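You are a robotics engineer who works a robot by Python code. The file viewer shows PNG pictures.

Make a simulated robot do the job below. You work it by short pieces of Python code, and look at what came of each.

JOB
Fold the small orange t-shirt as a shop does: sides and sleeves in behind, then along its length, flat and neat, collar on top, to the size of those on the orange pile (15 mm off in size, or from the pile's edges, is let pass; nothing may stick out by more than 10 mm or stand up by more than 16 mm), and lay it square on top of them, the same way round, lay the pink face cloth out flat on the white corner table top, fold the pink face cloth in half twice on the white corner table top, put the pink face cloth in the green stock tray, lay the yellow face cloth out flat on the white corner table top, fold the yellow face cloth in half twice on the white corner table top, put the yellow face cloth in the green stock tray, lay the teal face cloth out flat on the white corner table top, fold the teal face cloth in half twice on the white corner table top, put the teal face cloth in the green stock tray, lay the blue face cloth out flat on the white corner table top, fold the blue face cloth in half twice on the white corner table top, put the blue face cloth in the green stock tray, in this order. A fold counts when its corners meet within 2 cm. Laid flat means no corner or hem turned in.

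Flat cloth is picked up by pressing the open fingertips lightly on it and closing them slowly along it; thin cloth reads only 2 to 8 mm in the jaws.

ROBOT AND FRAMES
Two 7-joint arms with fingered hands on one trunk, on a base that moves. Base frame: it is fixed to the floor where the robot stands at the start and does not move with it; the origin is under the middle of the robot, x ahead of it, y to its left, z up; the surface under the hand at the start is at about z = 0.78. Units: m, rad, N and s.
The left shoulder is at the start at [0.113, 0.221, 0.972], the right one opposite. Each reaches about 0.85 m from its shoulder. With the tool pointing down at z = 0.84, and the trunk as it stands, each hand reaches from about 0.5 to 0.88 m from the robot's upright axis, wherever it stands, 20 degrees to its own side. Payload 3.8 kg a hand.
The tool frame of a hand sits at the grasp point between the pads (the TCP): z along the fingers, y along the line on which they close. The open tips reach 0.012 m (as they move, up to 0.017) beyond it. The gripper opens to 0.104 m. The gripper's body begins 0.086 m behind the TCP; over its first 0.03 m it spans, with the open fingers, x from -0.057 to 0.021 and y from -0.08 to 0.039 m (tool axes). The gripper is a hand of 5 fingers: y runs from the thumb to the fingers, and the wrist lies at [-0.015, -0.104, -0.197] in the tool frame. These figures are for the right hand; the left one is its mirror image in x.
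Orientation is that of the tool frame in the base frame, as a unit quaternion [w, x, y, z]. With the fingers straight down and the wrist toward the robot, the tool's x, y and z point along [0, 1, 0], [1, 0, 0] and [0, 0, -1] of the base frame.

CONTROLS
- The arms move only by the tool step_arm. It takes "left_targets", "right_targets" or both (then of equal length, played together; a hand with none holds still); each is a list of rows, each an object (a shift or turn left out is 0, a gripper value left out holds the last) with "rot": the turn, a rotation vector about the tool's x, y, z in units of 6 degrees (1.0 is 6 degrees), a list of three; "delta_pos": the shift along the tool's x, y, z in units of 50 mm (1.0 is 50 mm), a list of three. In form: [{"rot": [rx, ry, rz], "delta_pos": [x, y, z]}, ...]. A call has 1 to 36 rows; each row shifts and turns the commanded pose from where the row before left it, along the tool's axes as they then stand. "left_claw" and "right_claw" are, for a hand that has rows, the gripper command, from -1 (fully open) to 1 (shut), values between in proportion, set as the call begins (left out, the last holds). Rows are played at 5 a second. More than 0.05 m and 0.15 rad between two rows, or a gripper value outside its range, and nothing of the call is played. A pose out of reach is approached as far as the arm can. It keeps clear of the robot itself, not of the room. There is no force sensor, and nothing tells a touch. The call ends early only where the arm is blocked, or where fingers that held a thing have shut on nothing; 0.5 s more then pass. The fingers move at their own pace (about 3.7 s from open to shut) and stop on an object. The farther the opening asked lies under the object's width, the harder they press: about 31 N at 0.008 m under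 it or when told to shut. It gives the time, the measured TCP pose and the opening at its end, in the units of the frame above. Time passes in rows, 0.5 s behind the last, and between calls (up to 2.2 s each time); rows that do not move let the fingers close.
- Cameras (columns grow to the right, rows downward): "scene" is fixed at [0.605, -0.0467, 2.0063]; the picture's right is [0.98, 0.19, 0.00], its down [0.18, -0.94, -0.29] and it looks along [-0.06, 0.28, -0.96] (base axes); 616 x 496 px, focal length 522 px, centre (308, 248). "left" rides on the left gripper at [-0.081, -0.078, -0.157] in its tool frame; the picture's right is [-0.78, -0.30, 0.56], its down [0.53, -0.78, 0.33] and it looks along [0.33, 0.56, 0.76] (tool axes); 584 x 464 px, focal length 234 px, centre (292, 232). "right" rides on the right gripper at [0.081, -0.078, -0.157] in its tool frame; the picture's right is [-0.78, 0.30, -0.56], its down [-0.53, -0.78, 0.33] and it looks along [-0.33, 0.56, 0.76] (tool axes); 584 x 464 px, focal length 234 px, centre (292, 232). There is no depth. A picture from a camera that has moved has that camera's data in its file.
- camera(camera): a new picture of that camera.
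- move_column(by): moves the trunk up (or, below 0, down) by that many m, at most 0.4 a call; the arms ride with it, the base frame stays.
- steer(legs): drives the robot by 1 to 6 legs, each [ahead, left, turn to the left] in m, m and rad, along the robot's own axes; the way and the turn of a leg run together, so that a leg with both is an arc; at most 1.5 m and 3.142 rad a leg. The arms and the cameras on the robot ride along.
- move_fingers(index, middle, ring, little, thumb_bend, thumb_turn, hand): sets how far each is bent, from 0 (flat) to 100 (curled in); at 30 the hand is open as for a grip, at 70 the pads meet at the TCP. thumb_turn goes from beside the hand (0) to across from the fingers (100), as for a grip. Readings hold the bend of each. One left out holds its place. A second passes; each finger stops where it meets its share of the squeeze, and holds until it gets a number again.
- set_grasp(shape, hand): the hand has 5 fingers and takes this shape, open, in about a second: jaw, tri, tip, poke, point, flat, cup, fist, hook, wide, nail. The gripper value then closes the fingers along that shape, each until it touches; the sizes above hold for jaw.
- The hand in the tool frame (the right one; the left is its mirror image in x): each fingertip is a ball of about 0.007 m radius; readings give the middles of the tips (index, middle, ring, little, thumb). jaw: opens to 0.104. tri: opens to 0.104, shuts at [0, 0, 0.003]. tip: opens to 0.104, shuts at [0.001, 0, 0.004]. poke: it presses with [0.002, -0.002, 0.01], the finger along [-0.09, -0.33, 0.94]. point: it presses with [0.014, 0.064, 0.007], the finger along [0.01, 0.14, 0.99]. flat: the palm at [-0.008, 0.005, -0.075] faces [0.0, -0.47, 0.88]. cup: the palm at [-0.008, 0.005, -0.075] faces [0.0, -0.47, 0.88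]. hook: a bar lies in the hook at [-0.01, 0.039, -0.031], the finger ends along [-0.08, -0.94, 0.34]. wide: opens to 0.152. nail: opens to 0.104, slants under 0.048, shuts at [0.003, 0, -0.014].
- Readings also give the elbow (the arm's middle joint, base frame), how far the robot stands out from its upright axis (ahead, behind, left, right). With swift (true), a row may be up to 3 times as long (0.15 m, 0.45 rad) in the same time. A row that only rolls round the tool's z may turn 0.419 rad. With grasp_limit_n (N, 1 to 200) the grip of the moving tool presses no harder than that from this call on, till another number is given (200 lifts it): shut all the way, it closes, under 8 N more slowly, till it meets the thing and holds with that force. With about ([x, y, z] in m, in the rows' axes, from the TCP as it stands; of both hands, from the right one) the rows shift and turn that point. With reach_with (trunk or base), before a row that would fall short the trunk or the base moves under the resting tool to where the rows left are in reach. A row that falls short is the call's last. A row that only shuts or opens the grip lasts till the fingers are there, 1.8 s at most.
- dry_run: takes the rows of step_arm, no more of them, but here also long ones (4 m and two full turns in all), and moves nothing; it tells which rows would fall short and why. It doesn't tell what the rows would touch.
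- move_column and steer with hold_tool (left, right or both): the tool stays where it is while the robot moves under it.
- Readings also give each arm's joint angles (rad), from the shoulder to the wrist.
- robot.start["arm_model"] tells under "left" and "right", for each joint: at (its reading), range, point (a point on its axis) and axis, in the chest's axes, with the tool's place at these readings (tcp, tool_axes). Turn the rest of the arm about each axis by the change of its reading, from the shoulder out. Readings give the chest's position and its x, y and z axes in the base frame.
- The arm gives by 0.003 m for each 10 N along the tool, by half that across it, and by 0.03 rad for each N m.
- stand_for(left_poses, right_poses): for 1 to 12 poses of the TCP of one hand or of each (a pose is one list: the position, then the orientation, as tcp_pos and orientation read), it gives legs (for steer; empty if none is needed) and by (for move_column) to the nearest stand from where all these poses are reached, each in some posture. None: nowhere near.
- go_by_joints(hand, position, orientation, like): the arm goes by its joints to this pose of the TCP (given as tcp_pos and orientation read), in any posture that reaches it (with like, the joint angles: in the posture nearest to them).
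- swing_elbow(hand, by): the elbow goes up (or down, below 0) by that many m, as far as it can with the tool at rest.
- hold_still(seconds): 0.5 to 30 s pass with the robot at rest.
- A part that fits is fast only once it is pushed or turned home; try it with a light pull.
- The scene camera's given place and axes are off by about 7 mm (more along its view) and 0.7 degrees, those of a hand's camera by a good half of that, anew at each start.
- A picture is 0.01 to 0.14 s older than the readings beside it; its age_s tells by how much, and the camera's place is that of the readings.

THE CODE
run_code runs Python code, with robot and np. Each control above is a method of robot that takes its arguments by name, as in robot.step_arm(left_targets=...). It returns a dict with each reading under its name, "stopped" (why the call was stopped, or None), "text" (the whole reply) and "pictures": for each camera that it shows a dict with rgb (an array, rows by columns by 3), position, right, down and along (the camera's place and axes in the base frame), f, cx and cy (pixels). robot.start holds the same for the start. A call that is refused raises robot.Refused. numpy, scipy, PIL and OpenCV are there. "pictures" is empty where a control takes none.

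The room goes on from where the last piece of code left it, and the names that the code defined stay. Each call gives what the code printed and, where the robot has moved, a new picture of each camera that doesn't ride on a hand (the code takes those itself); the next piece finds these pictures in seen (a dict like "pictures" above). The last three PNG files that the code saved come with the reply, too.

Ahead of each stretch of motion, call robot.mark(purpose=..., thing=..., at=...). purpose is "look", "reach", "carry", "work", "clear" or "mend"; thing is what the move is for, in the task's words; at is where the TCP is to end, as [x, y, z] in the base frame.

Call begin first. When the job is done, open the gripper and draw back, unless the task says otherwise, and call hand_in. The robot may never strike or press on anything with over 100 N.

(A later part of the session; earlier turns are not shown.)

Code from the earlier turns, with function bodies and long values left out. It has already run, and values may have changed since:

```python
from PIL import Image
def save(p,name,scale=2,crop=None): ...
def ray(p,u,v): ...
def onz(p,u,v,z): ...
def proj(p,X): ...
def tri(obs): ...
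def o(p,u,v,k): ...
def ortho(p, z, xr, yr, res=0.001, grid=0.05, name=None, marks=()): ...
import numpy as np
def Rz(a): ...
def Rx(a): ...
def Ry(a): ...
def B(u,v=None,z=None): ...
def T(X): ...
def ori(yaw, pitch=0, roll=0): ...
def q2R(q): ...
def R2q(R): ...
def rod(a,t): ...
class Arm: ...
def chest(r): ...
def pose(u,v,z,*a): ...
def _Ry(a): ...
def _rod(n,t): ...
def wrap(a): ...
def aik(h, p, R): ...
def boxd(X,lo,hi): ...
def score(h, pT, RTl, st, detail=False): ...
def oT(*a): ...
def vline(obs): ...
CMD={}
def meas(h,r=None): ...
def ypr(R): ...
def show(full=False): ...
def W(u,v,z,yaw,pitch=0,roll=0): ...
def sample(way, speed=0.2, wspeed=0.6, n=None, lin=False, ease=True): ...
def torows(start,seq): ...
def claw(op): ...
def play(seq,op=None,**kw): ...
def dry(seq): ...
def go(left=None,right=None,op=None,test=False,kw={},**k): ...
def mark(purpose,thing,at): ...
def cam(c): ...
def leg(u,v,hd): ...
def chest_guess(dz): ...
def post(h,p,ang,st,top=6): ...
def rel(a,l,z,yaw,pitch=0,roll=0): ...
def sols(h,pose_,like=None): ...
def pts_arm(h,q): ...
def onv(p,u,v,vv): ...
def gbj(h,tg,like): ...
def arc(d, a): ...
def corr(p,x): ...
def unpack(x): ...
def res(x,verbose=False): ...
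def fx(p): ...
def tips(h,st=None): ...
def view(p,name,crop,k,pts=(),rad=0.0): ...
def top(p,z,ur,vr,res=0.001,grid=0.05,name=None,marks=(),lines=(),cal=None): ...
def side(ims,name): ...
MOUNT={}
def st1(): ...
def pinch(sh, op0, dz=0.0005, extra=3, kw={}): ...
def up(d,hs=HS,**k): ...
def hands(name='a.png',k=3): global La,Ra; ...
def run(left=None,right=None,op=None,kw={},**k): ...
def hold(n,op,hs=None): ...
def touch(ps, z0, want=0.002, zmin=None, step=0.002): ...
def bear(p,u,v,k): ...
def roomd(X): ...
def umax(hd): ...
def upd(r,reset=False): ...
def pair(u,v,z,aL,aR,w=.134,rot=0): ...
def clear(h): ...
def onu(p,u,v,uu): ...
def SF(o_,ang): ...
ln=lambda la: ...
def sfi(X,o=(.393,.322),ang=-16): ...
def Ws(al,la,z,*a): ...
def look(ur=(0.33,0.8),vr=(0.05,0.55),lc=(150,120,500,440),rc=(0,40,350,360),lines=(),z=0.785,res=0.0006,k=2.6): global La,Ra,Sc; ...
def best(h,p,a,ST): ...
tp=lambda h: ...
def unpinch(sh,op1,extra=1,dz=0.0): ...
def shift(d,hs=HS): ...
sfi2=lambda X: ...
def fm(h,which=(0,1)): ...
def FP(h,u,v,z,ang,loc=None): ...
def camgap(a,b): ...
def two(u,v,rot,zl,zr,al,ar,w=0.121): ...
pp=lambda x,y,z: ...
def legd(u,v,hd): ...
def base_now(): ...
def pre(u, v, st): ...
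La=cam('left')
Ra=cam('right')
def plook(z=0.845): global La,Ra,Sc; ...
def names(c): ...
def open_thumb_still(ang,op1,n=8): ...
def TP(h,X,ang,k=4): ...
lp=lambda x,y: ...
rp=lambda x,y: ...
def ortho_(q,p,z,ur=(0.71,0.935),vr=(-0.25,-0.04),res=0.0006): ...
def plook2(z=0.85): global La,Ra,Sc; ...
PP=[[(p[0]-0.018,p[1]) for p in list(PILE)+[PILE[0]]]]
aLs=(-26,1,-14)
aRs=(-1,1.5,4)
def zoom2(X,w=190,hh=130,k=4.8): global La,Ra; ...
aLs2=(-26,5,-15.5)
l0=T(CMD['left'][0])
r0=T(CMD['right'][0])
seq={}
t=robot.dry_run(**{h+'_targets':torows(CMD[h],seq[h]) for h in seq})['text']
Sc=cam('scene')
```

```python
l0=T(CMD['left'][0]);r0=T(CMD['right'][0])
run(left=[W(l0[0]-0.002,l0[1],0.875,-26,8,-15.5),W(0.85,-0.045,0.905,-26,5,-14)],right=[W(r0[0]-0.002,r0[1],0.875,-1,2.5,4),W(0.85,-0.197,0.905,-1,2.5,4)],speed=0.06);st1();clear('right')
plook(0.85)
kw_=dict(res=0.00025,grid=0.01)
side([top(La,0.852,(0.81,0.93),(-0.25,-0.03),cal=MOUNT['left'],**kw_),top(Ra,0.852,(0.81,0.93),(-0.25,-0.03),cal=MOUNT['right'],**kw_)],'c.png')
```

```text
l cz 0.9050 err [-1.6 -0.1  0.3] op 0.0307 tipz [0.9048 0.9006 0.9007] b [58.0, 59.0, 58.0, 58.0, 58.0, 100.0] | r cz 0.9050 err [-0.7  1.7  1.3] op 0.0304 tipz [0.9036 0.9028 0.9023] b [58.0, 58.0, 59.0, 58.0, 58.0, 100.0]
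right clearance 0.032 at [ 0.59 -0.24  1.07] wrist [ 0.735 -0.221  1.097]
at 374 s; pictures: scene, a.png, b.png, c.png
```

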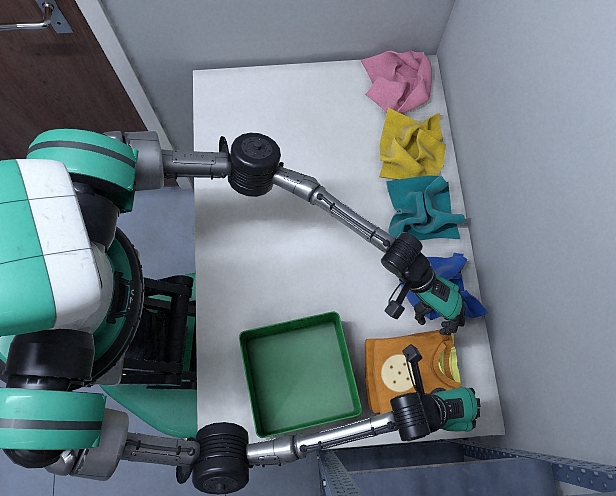

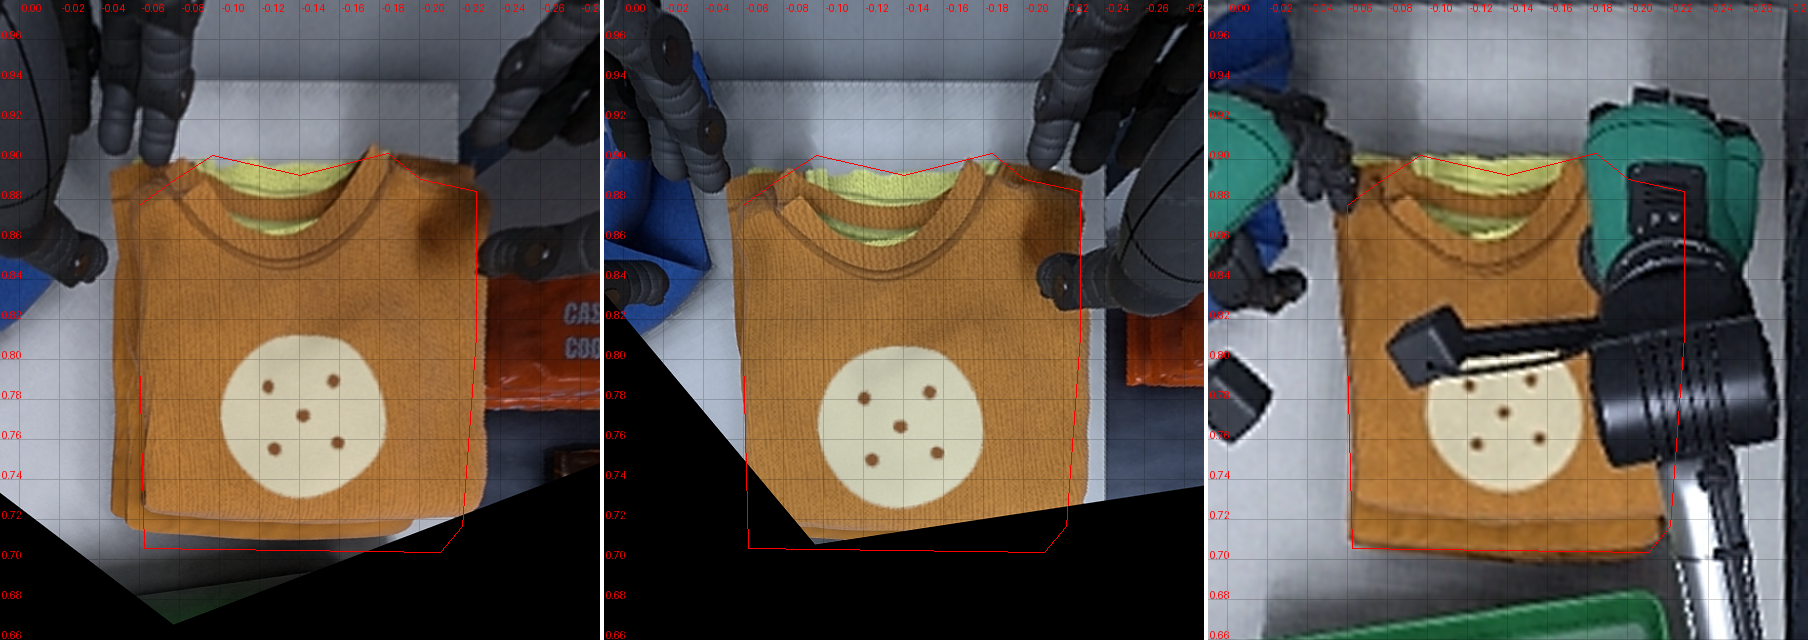

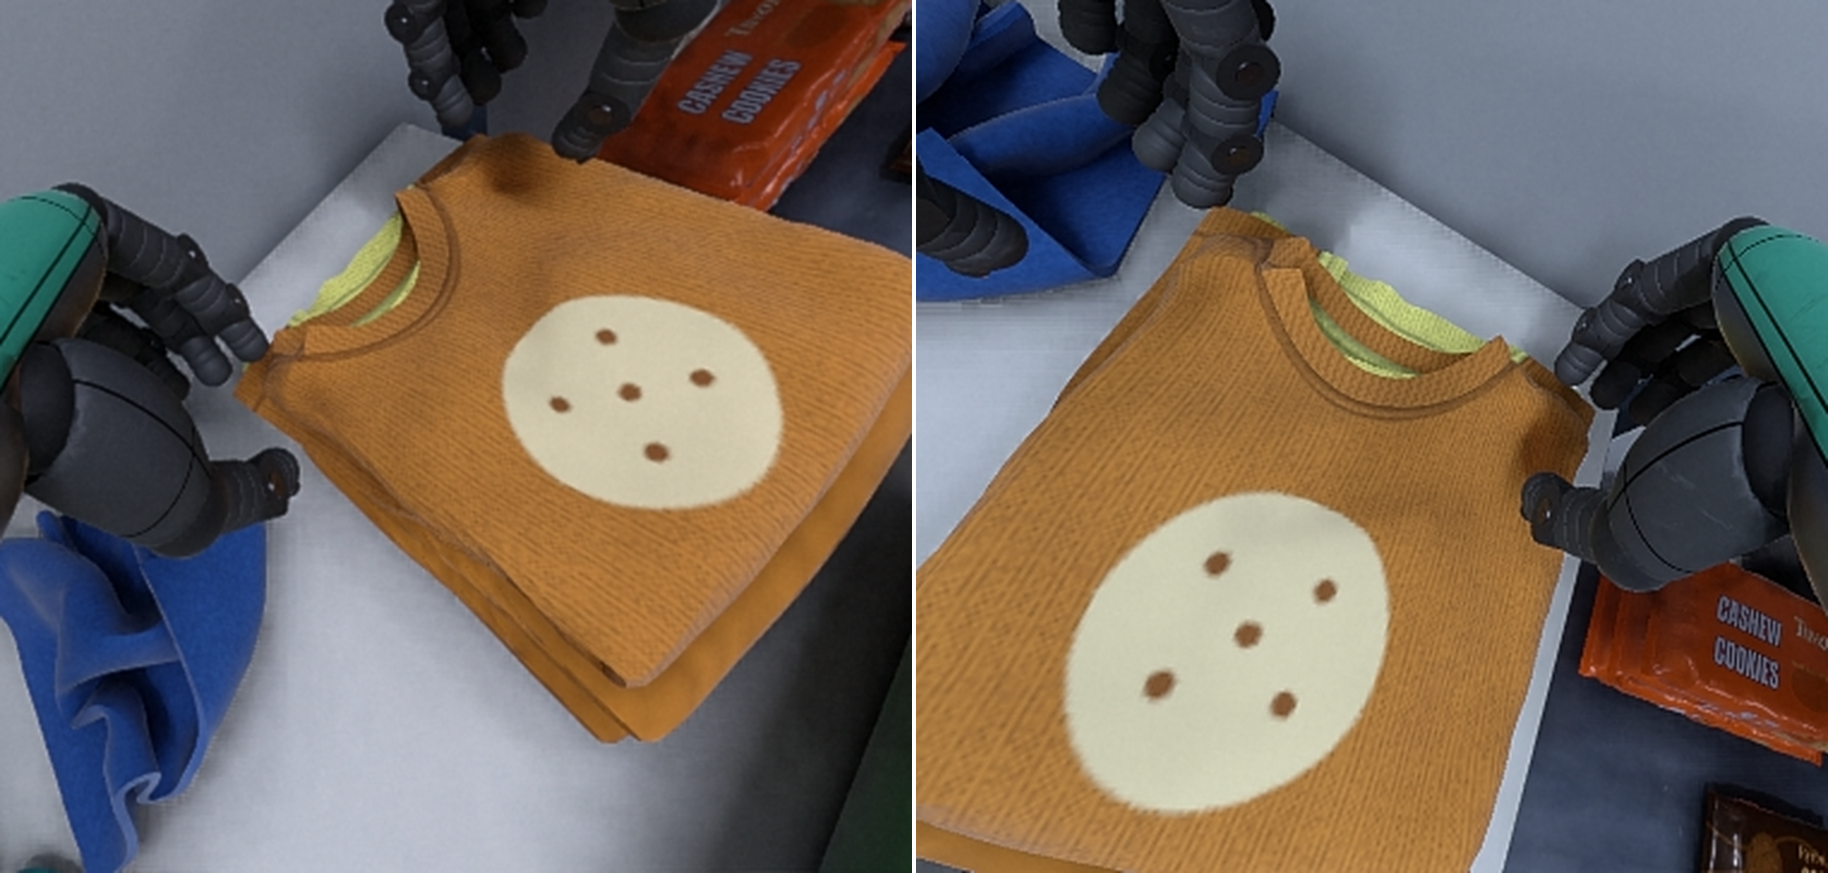

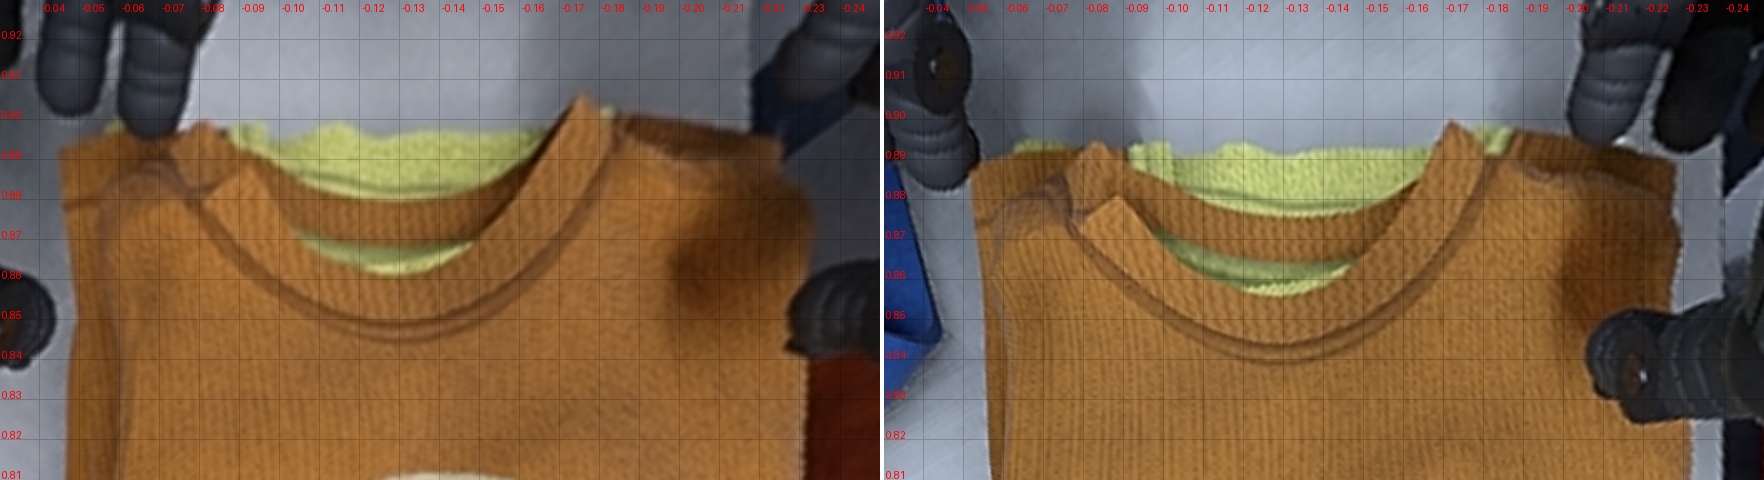

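```python
aN=(4,14,2)
mark('mend','orange t-shirt: draw the back collar forward',TP('right',[0.892,-0.131,0.847],aN))
run(left=[W(0.835,0.03,0.925,-32,8,-13),W(0.84,0.085,0.92,-40,10,-15)],right=[W(0.865,-0.18,0.90,2,8,3),TP('right',[0.873,-0.131,0.868],aN)],speed=0.1)
run(right=[TP('right',[0.873,-0.131,0.849],aN)],speed=0.03);st1()
run(right=[TP('right',[0.873,-0.131,0.8462],aN)],speed=0.03);st1()
La0=cam('left')
run(right=[TP('right',[0.885,-0.131,0.8462],(4,15,2))],speed=0.02);st1();plook2()
c=proj(corr(La,MOUNT['left']),B(0.88,-0.14,0.85));x=int(c[0]-50);y=int(c[1]-55)
side([view(La0,'c.png',(x,y,x+110,y+110),8),view(La,'c.png',(x,y,x+110,y+110),8)],'c.png')
```

```text
l cz 0.9200 err [-1.8 -0.1  1.3] op 0.0307 tipz [0.9229 0.9183 0.9148] b [58.0, 59.0, 58.0, 58.0, 58.0, 100.0] | r cz 0.8576 err [-0.6  1.7  2.1] op 0.0304 tipz [0.8615 0.8617 0.851 ] b [58.0, 58.0, 59.0, 58.0, 58.0, 100.0]
l cz 0.9200 err [-2.   0.   1.4] op 0.0307 tipz [0.923  0.9184 0.9149] b [58.0, 59.0, 58.0, 58.0, 58.0, 100.0] | r cz 0.8548 err [-0.5  0.7  2.3] op 0.0306 tipz [0.8589 0.8591 0.8488] b [58.0, 58.0, 59.0, 58.0, 58.0, 100.0]
l cz 0.9200 err [-2.2 -0.1  1.6] op 0.0307 tipz [0.9232 0.9186 0.9151] b [58.0, 59.0, 58.0, 58.0, 58.0, 100.0] | r cz 0.8548 err [-1.   1.1  2.7] op 0.031 tipz [0.8595 0.8598 0.8488] b [58.0, 58.0, 59.0, 58.0, 58.0, 100.0]
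at 379 s; pictures: scene, a.png, b.png, c.png
```

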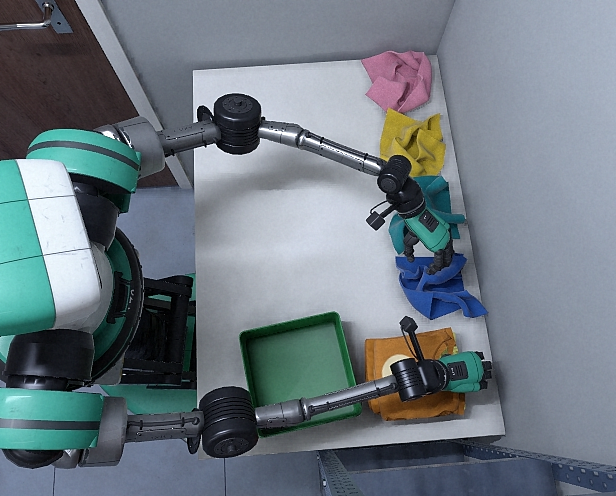

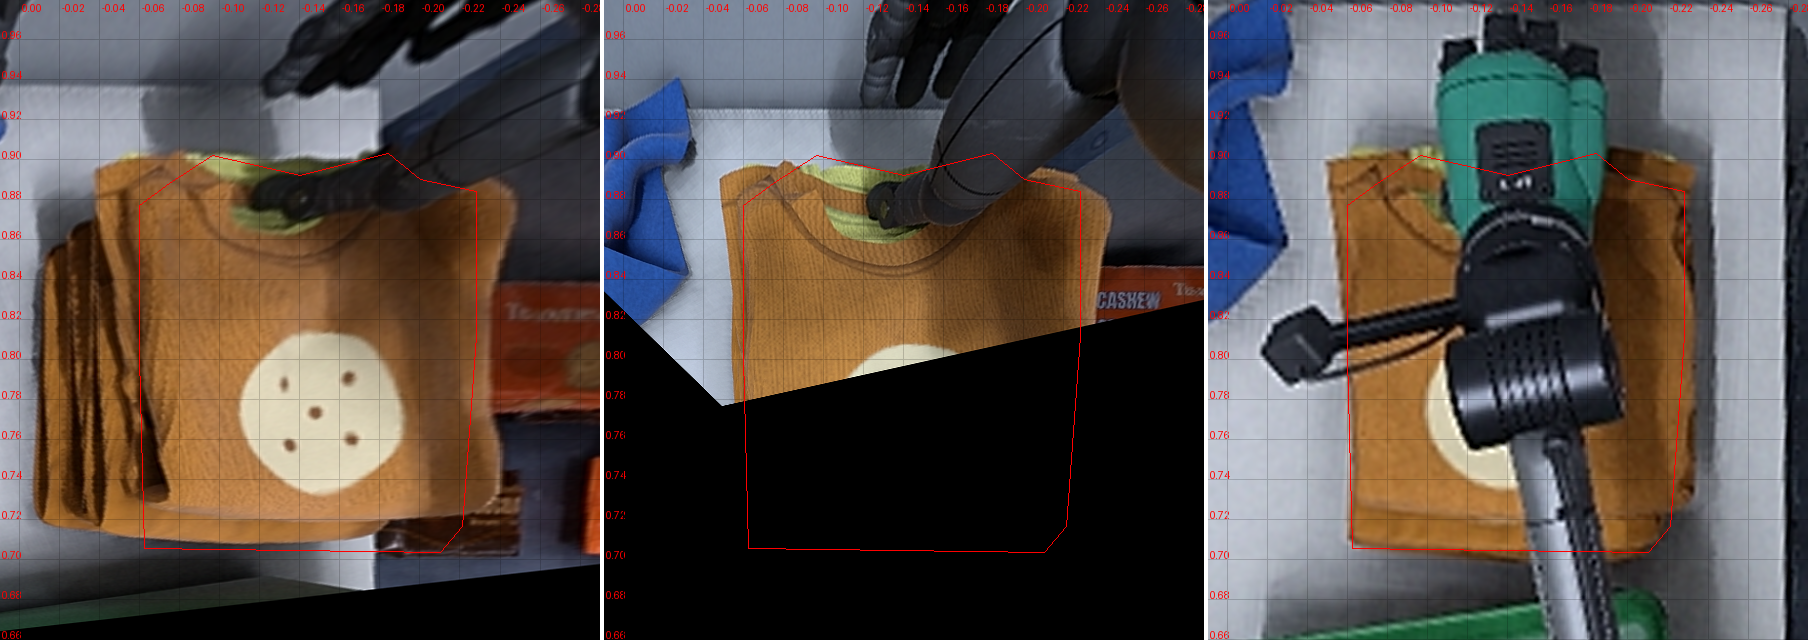

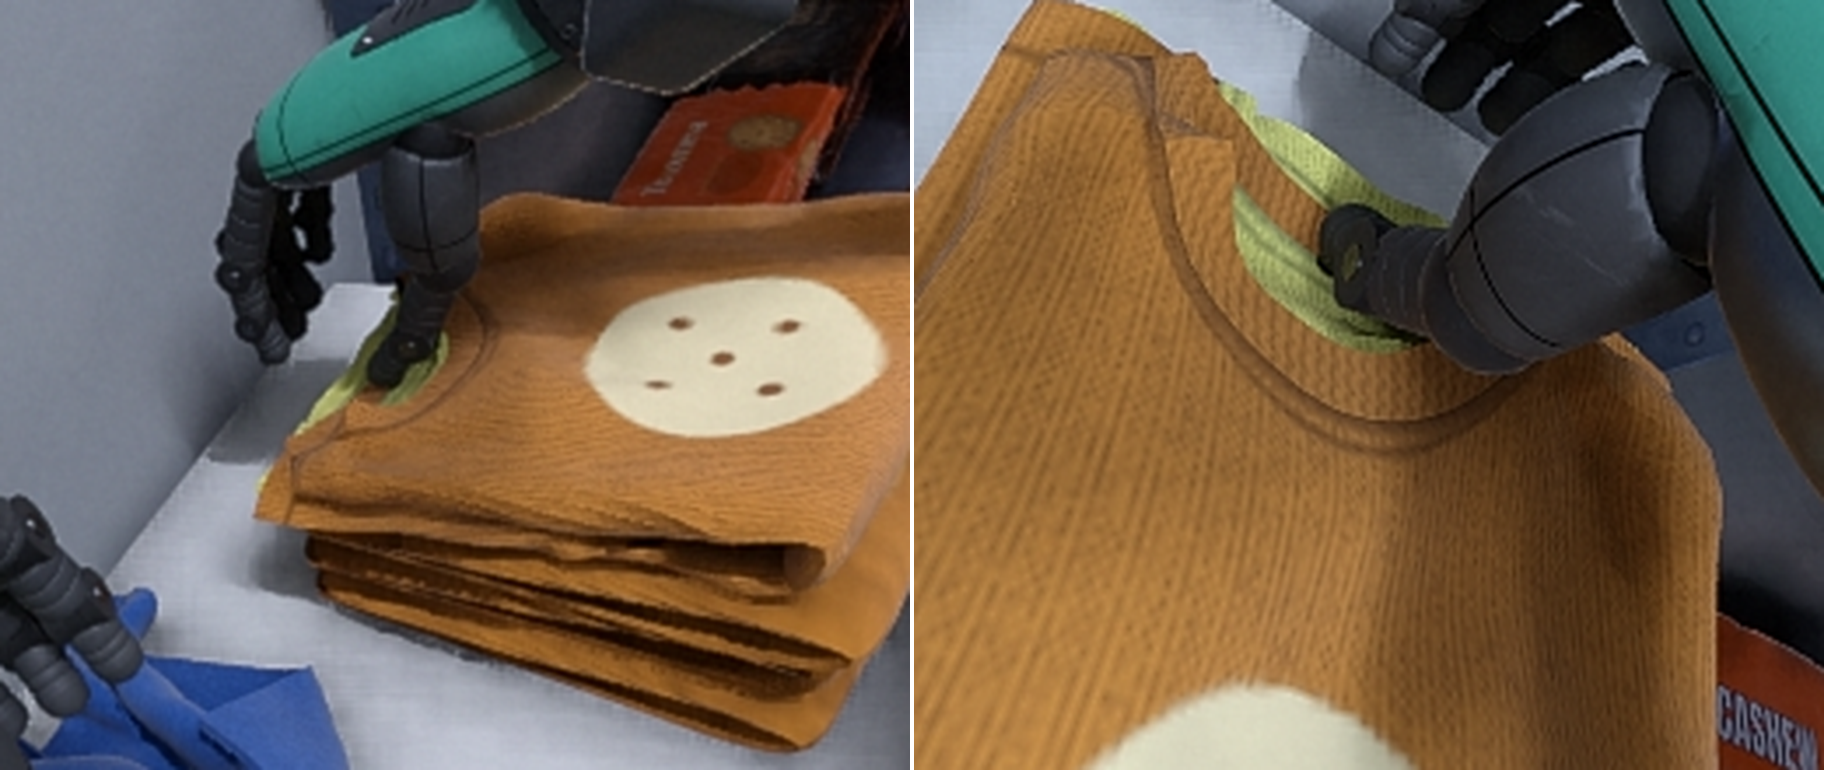

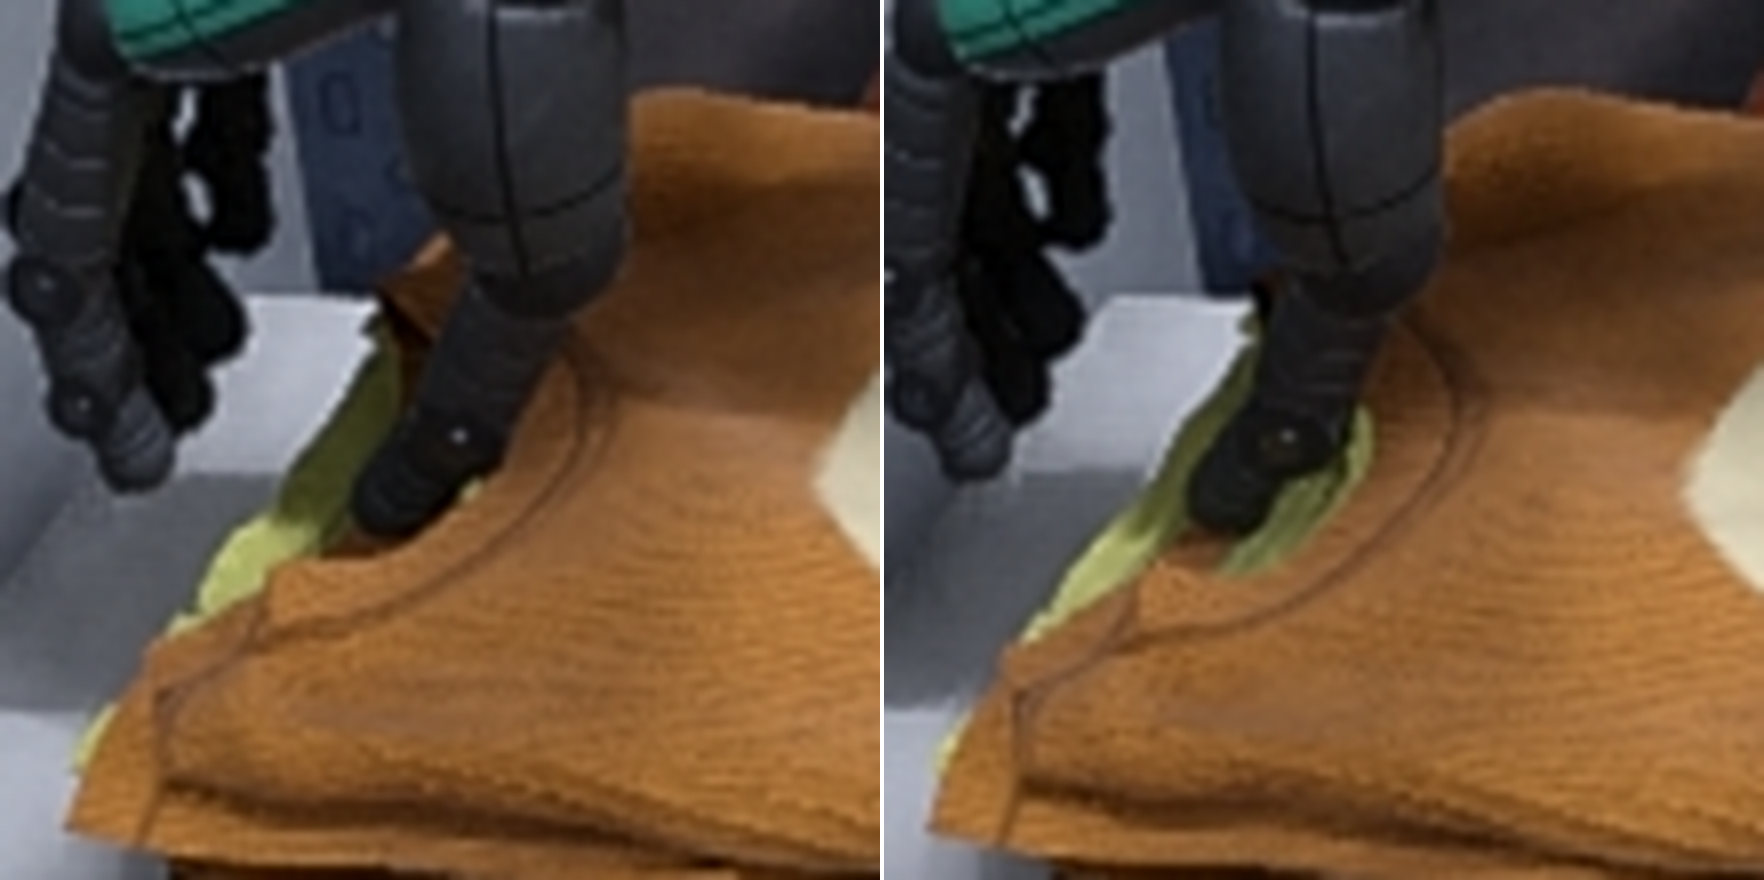

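```python
La0=La
run(right=[TP('right',[0.885,-0.131,0.858],(4,15,2)),TP('right',[0.874,-0.131,0.858],aN),TP('right',[0.873,-0.131,0.8455],aN)],speed=0.03);st1()
run(right=[TP('right',[0.892,-0.131,0.8455],(4,16,2))],speed=0.02);st1();plook2()
side([view(La0,'c.png',(x,y,x+110,y+110),8),view(La,'c.png',(x,y,x+110,y+110),8)],'c.png')
```

```text
l cz 0.9200 err [-2.1 -0.   1.5] op 0.0307 tipz [0.9231 0.9185 0.915 ] b [58.0, 59.0, 58.0, 58.0, 58.0, 100.0] | r cz 0.8539 err [-0.7  1.   3. ] op 0.0304 tipz [0.8586 0.8589 0.8485] b [58.0, 58.0, 59.0, 58.0, 58.0, 100.0]
l cz 0.9200 err [-2.3  0.2  1.6] op 0.0307 tipz [0.9232 0.9186 0.9151] b [58.0, 59.0, 58.0, 58.0, 58.0, 100.0] | r cz 0.8546 err [-1.3  1.2  2.9] op 0.0306 tipz [0.8599 0.8601 0.8485] b [58.0, 58.0, 59.0, 58.0, 58.0, 100.0]
at 383 s; pictures: scene, a.png, b.png, c.png
```

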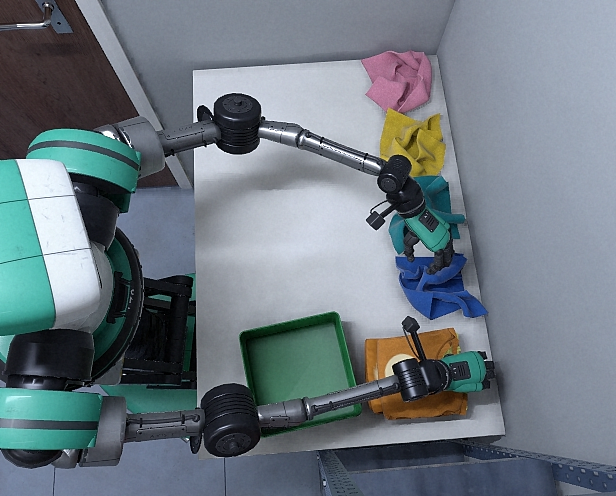

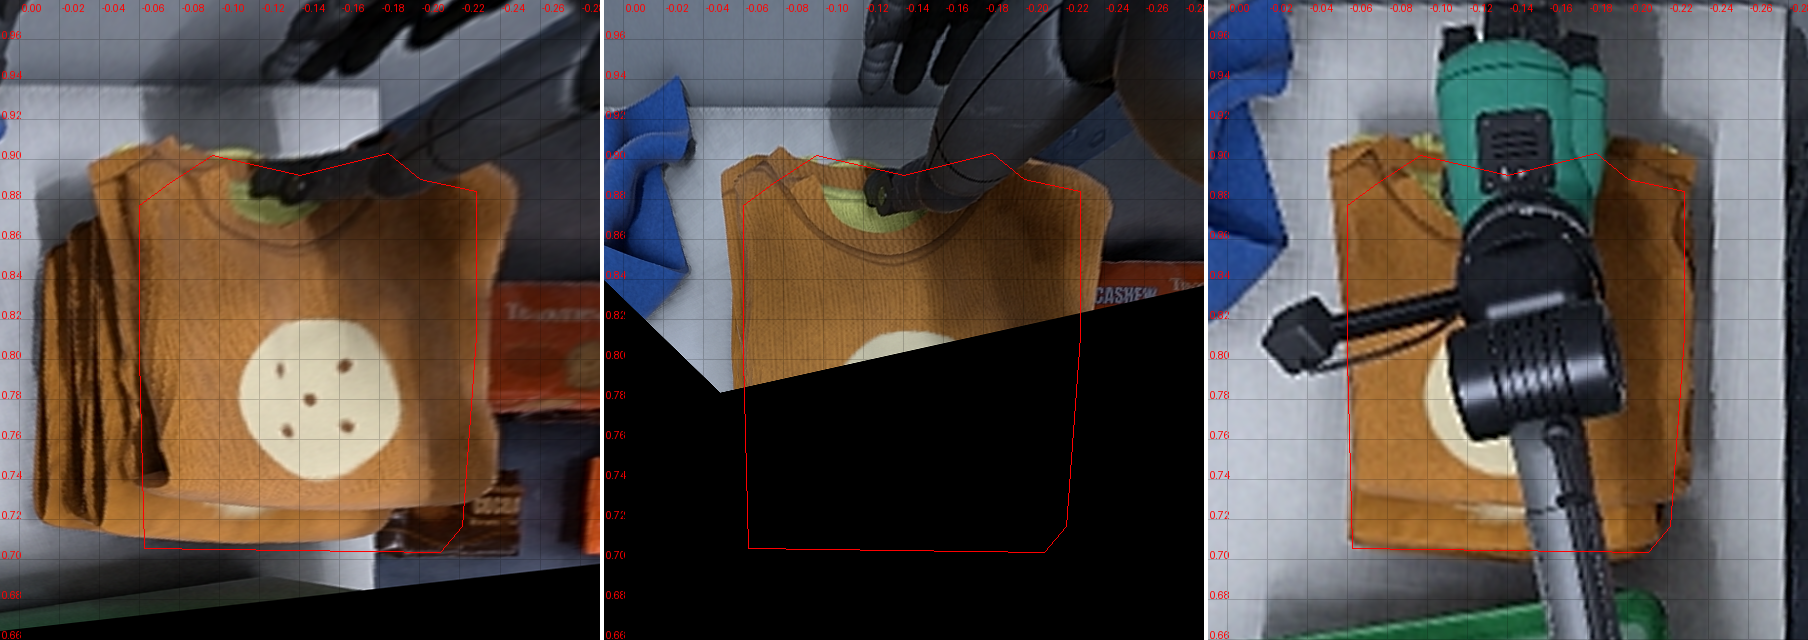

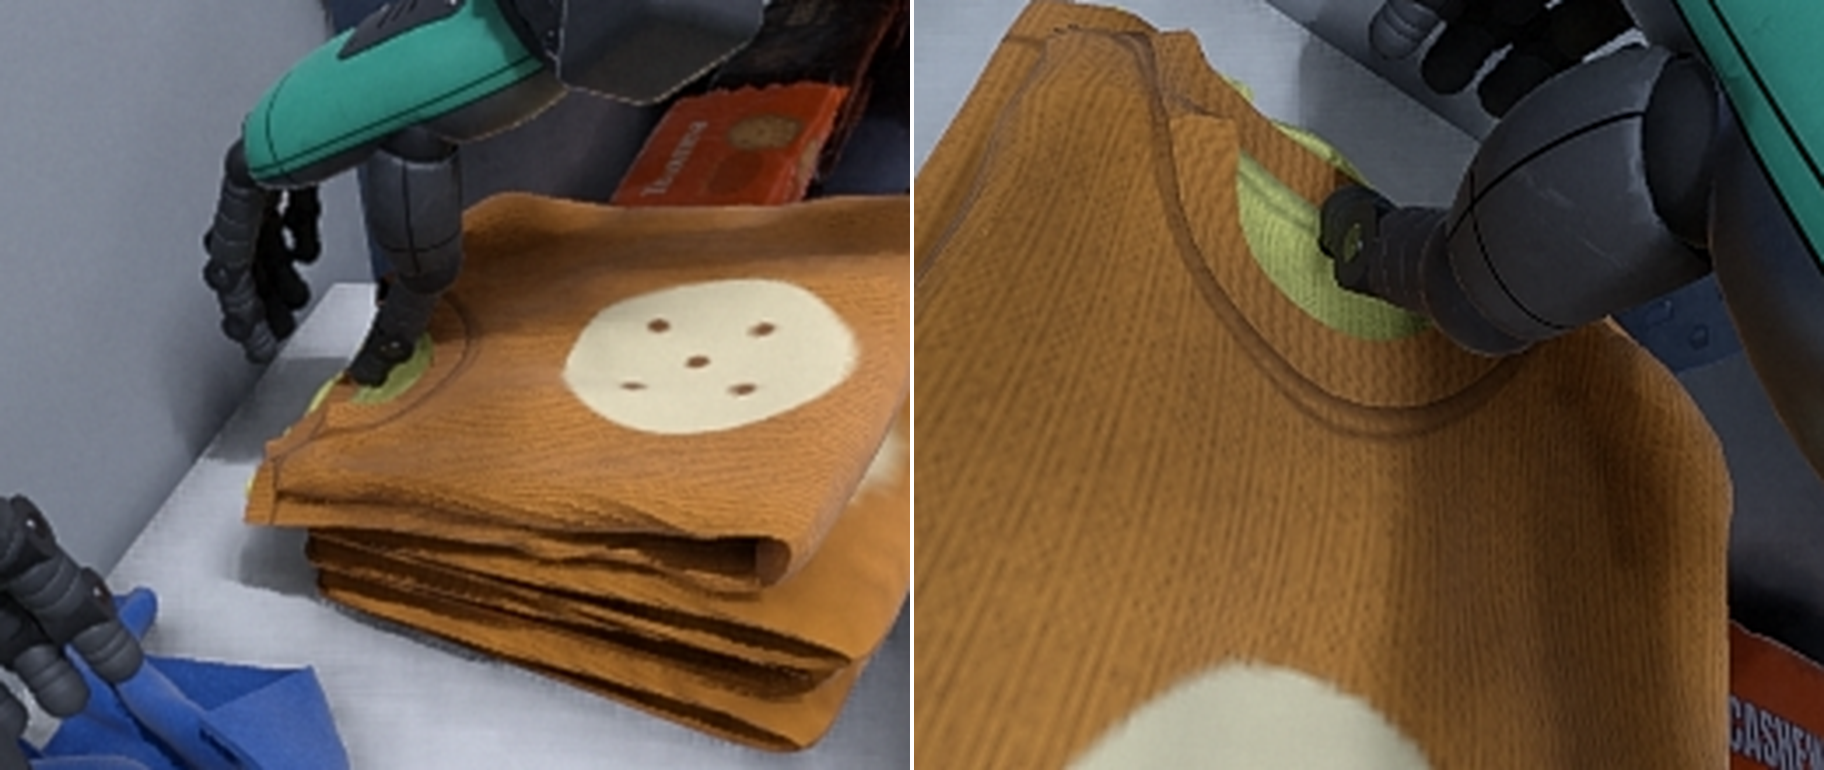

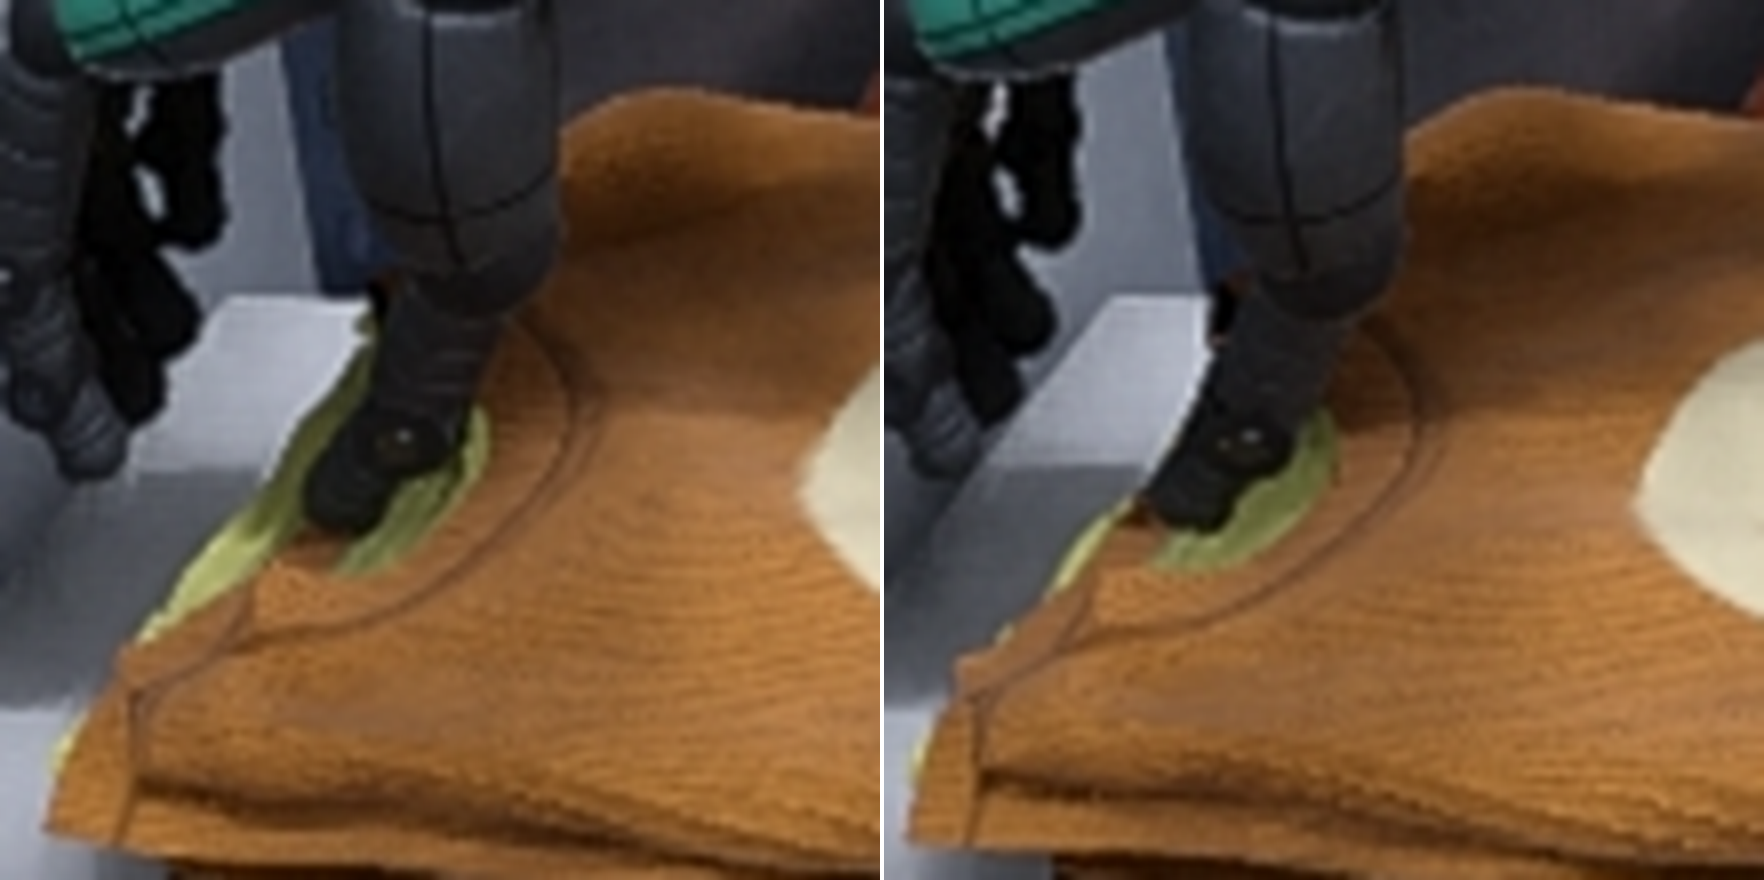

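```python
aLf=(-38,0,-10);aRf=(-2,0,4)
mark('work','orange t-shirt: smooth the chest and flatten the fold',W(0.738,-0.084,0.856,*aLf))
wl=[W(0.83,0.06,0.93,-40,8,-14),W(0.78,-0.02,0.92,-39,2,-12),W(0.757,-0.088,0.89,*aLf)]
wr=[TP('right',[0.890,-0.133,0.875],(4,16,2)),W(0.82,-0.185,0.915,0,6,3),W(0.756,-0.207,0.89,-2,0,2)]
sq=sample({'left':wl,'right':wr},speed=0.1);print(min(camgap(a,b) for a,b in zip(sq['left'],sq['right'])))
run(left=wl,right=wr,speed=0.1,op={'left':0.012,'right':0.012});clear('right');show()
```

```text
0.05139506892679768
right clearance 0.023 at [ 0.57 -0.25  1.06] wrist [ 0.65  -0.225  1.088]
left T [ 0.755  -0.088   0.8913] ypr [-38.4   0.1  -9.8] err [-2.   0.   1.3] open 0.0143 elb [0.5  0.27 1.08] q [ 1.36  0.33 -1.31  1.23  1.15 -0.94  0.4 ]
right T [ 0.7558 -0.2066  0.8907] ypr [-1.9  0.1  2.1] err [-0.2  0.4  0.7] open 0.0124 elb [ 0.35 -0.33  0.99] q [ 0.87  0.42 -0.57  1.5   0.5  -1.34  0.42]
t 385.8 base [0.147 0.03 ] -7.4 chest [0.153 0.029 1.173] pitch 6.8 [-0.245, 0.211]
at 386 s; pictures: scene
```

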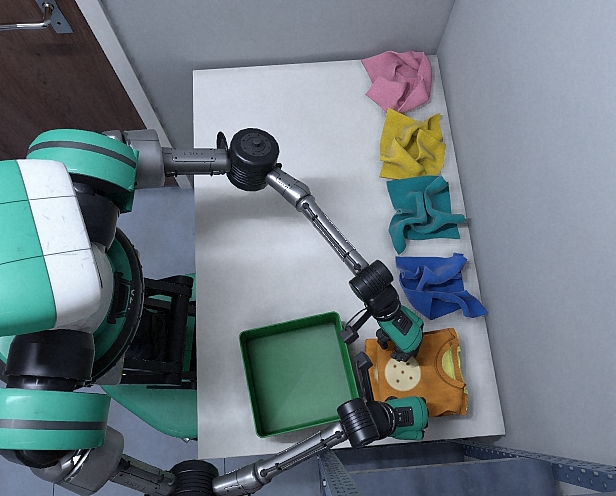

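```python
upd(robot.swing_elbow(hand='right',by=-0.04));clear('right')
aRf=(-2,0,2)
run(left=[W(0.757,-0.088,0.857,*aLf)],right=[W(0.756,-0.207,0.8568,*aRf)],speed=0.04);st1()
plook(0.85);Image.open('a.png').save('c.png')
run(left=[W(0.745,-0.083,0.857,*aLf)],right=[W(0.744,-0.201,0.8568,*aRf)],speed=0.025);st1();clear('right')
plook(0.85)
```

```text
right clearance 0.035 at [ 0.62 -0.23  1.08] wrist [ 0.651 -0.225  1.087]
l cz 0.8570 err [-2.1  0.3  1.9] op 0.012 tipz [0.8578 0.8548 0.8595] b [71.0, 68.0, 70.0, 70.0, 65.0, 100.0] | r cz 0.8568 err [0.3 0.9 2.4] op 0.0126 tipz [0.8557 0.8544 0.8559] b [66.0, 66.0, 65.0, 66.0, 65.0, 100.0]
l cz 0.8570 err [-1.3 -0.1  1.9] op 0.0079 tipz [0.8562 0.853  0.8565] b [67.0, 67.0, 71.0, 71.0, 67.0, 100.0] | r cz 0.8568 err [0.1 0.7 2.3] op 0.0109 tipz [0.8561 0.8542 0.857 ] b [65.0, 65.0, 65.0, 66.0, 65.0, 100.0]
right clearance 0.038 at [ 0.61 -0.22  1.05] wrist [ 0.638 -0.219  1.056]
at 390 s; pictures: scene, c.png, a.png, b.png
```

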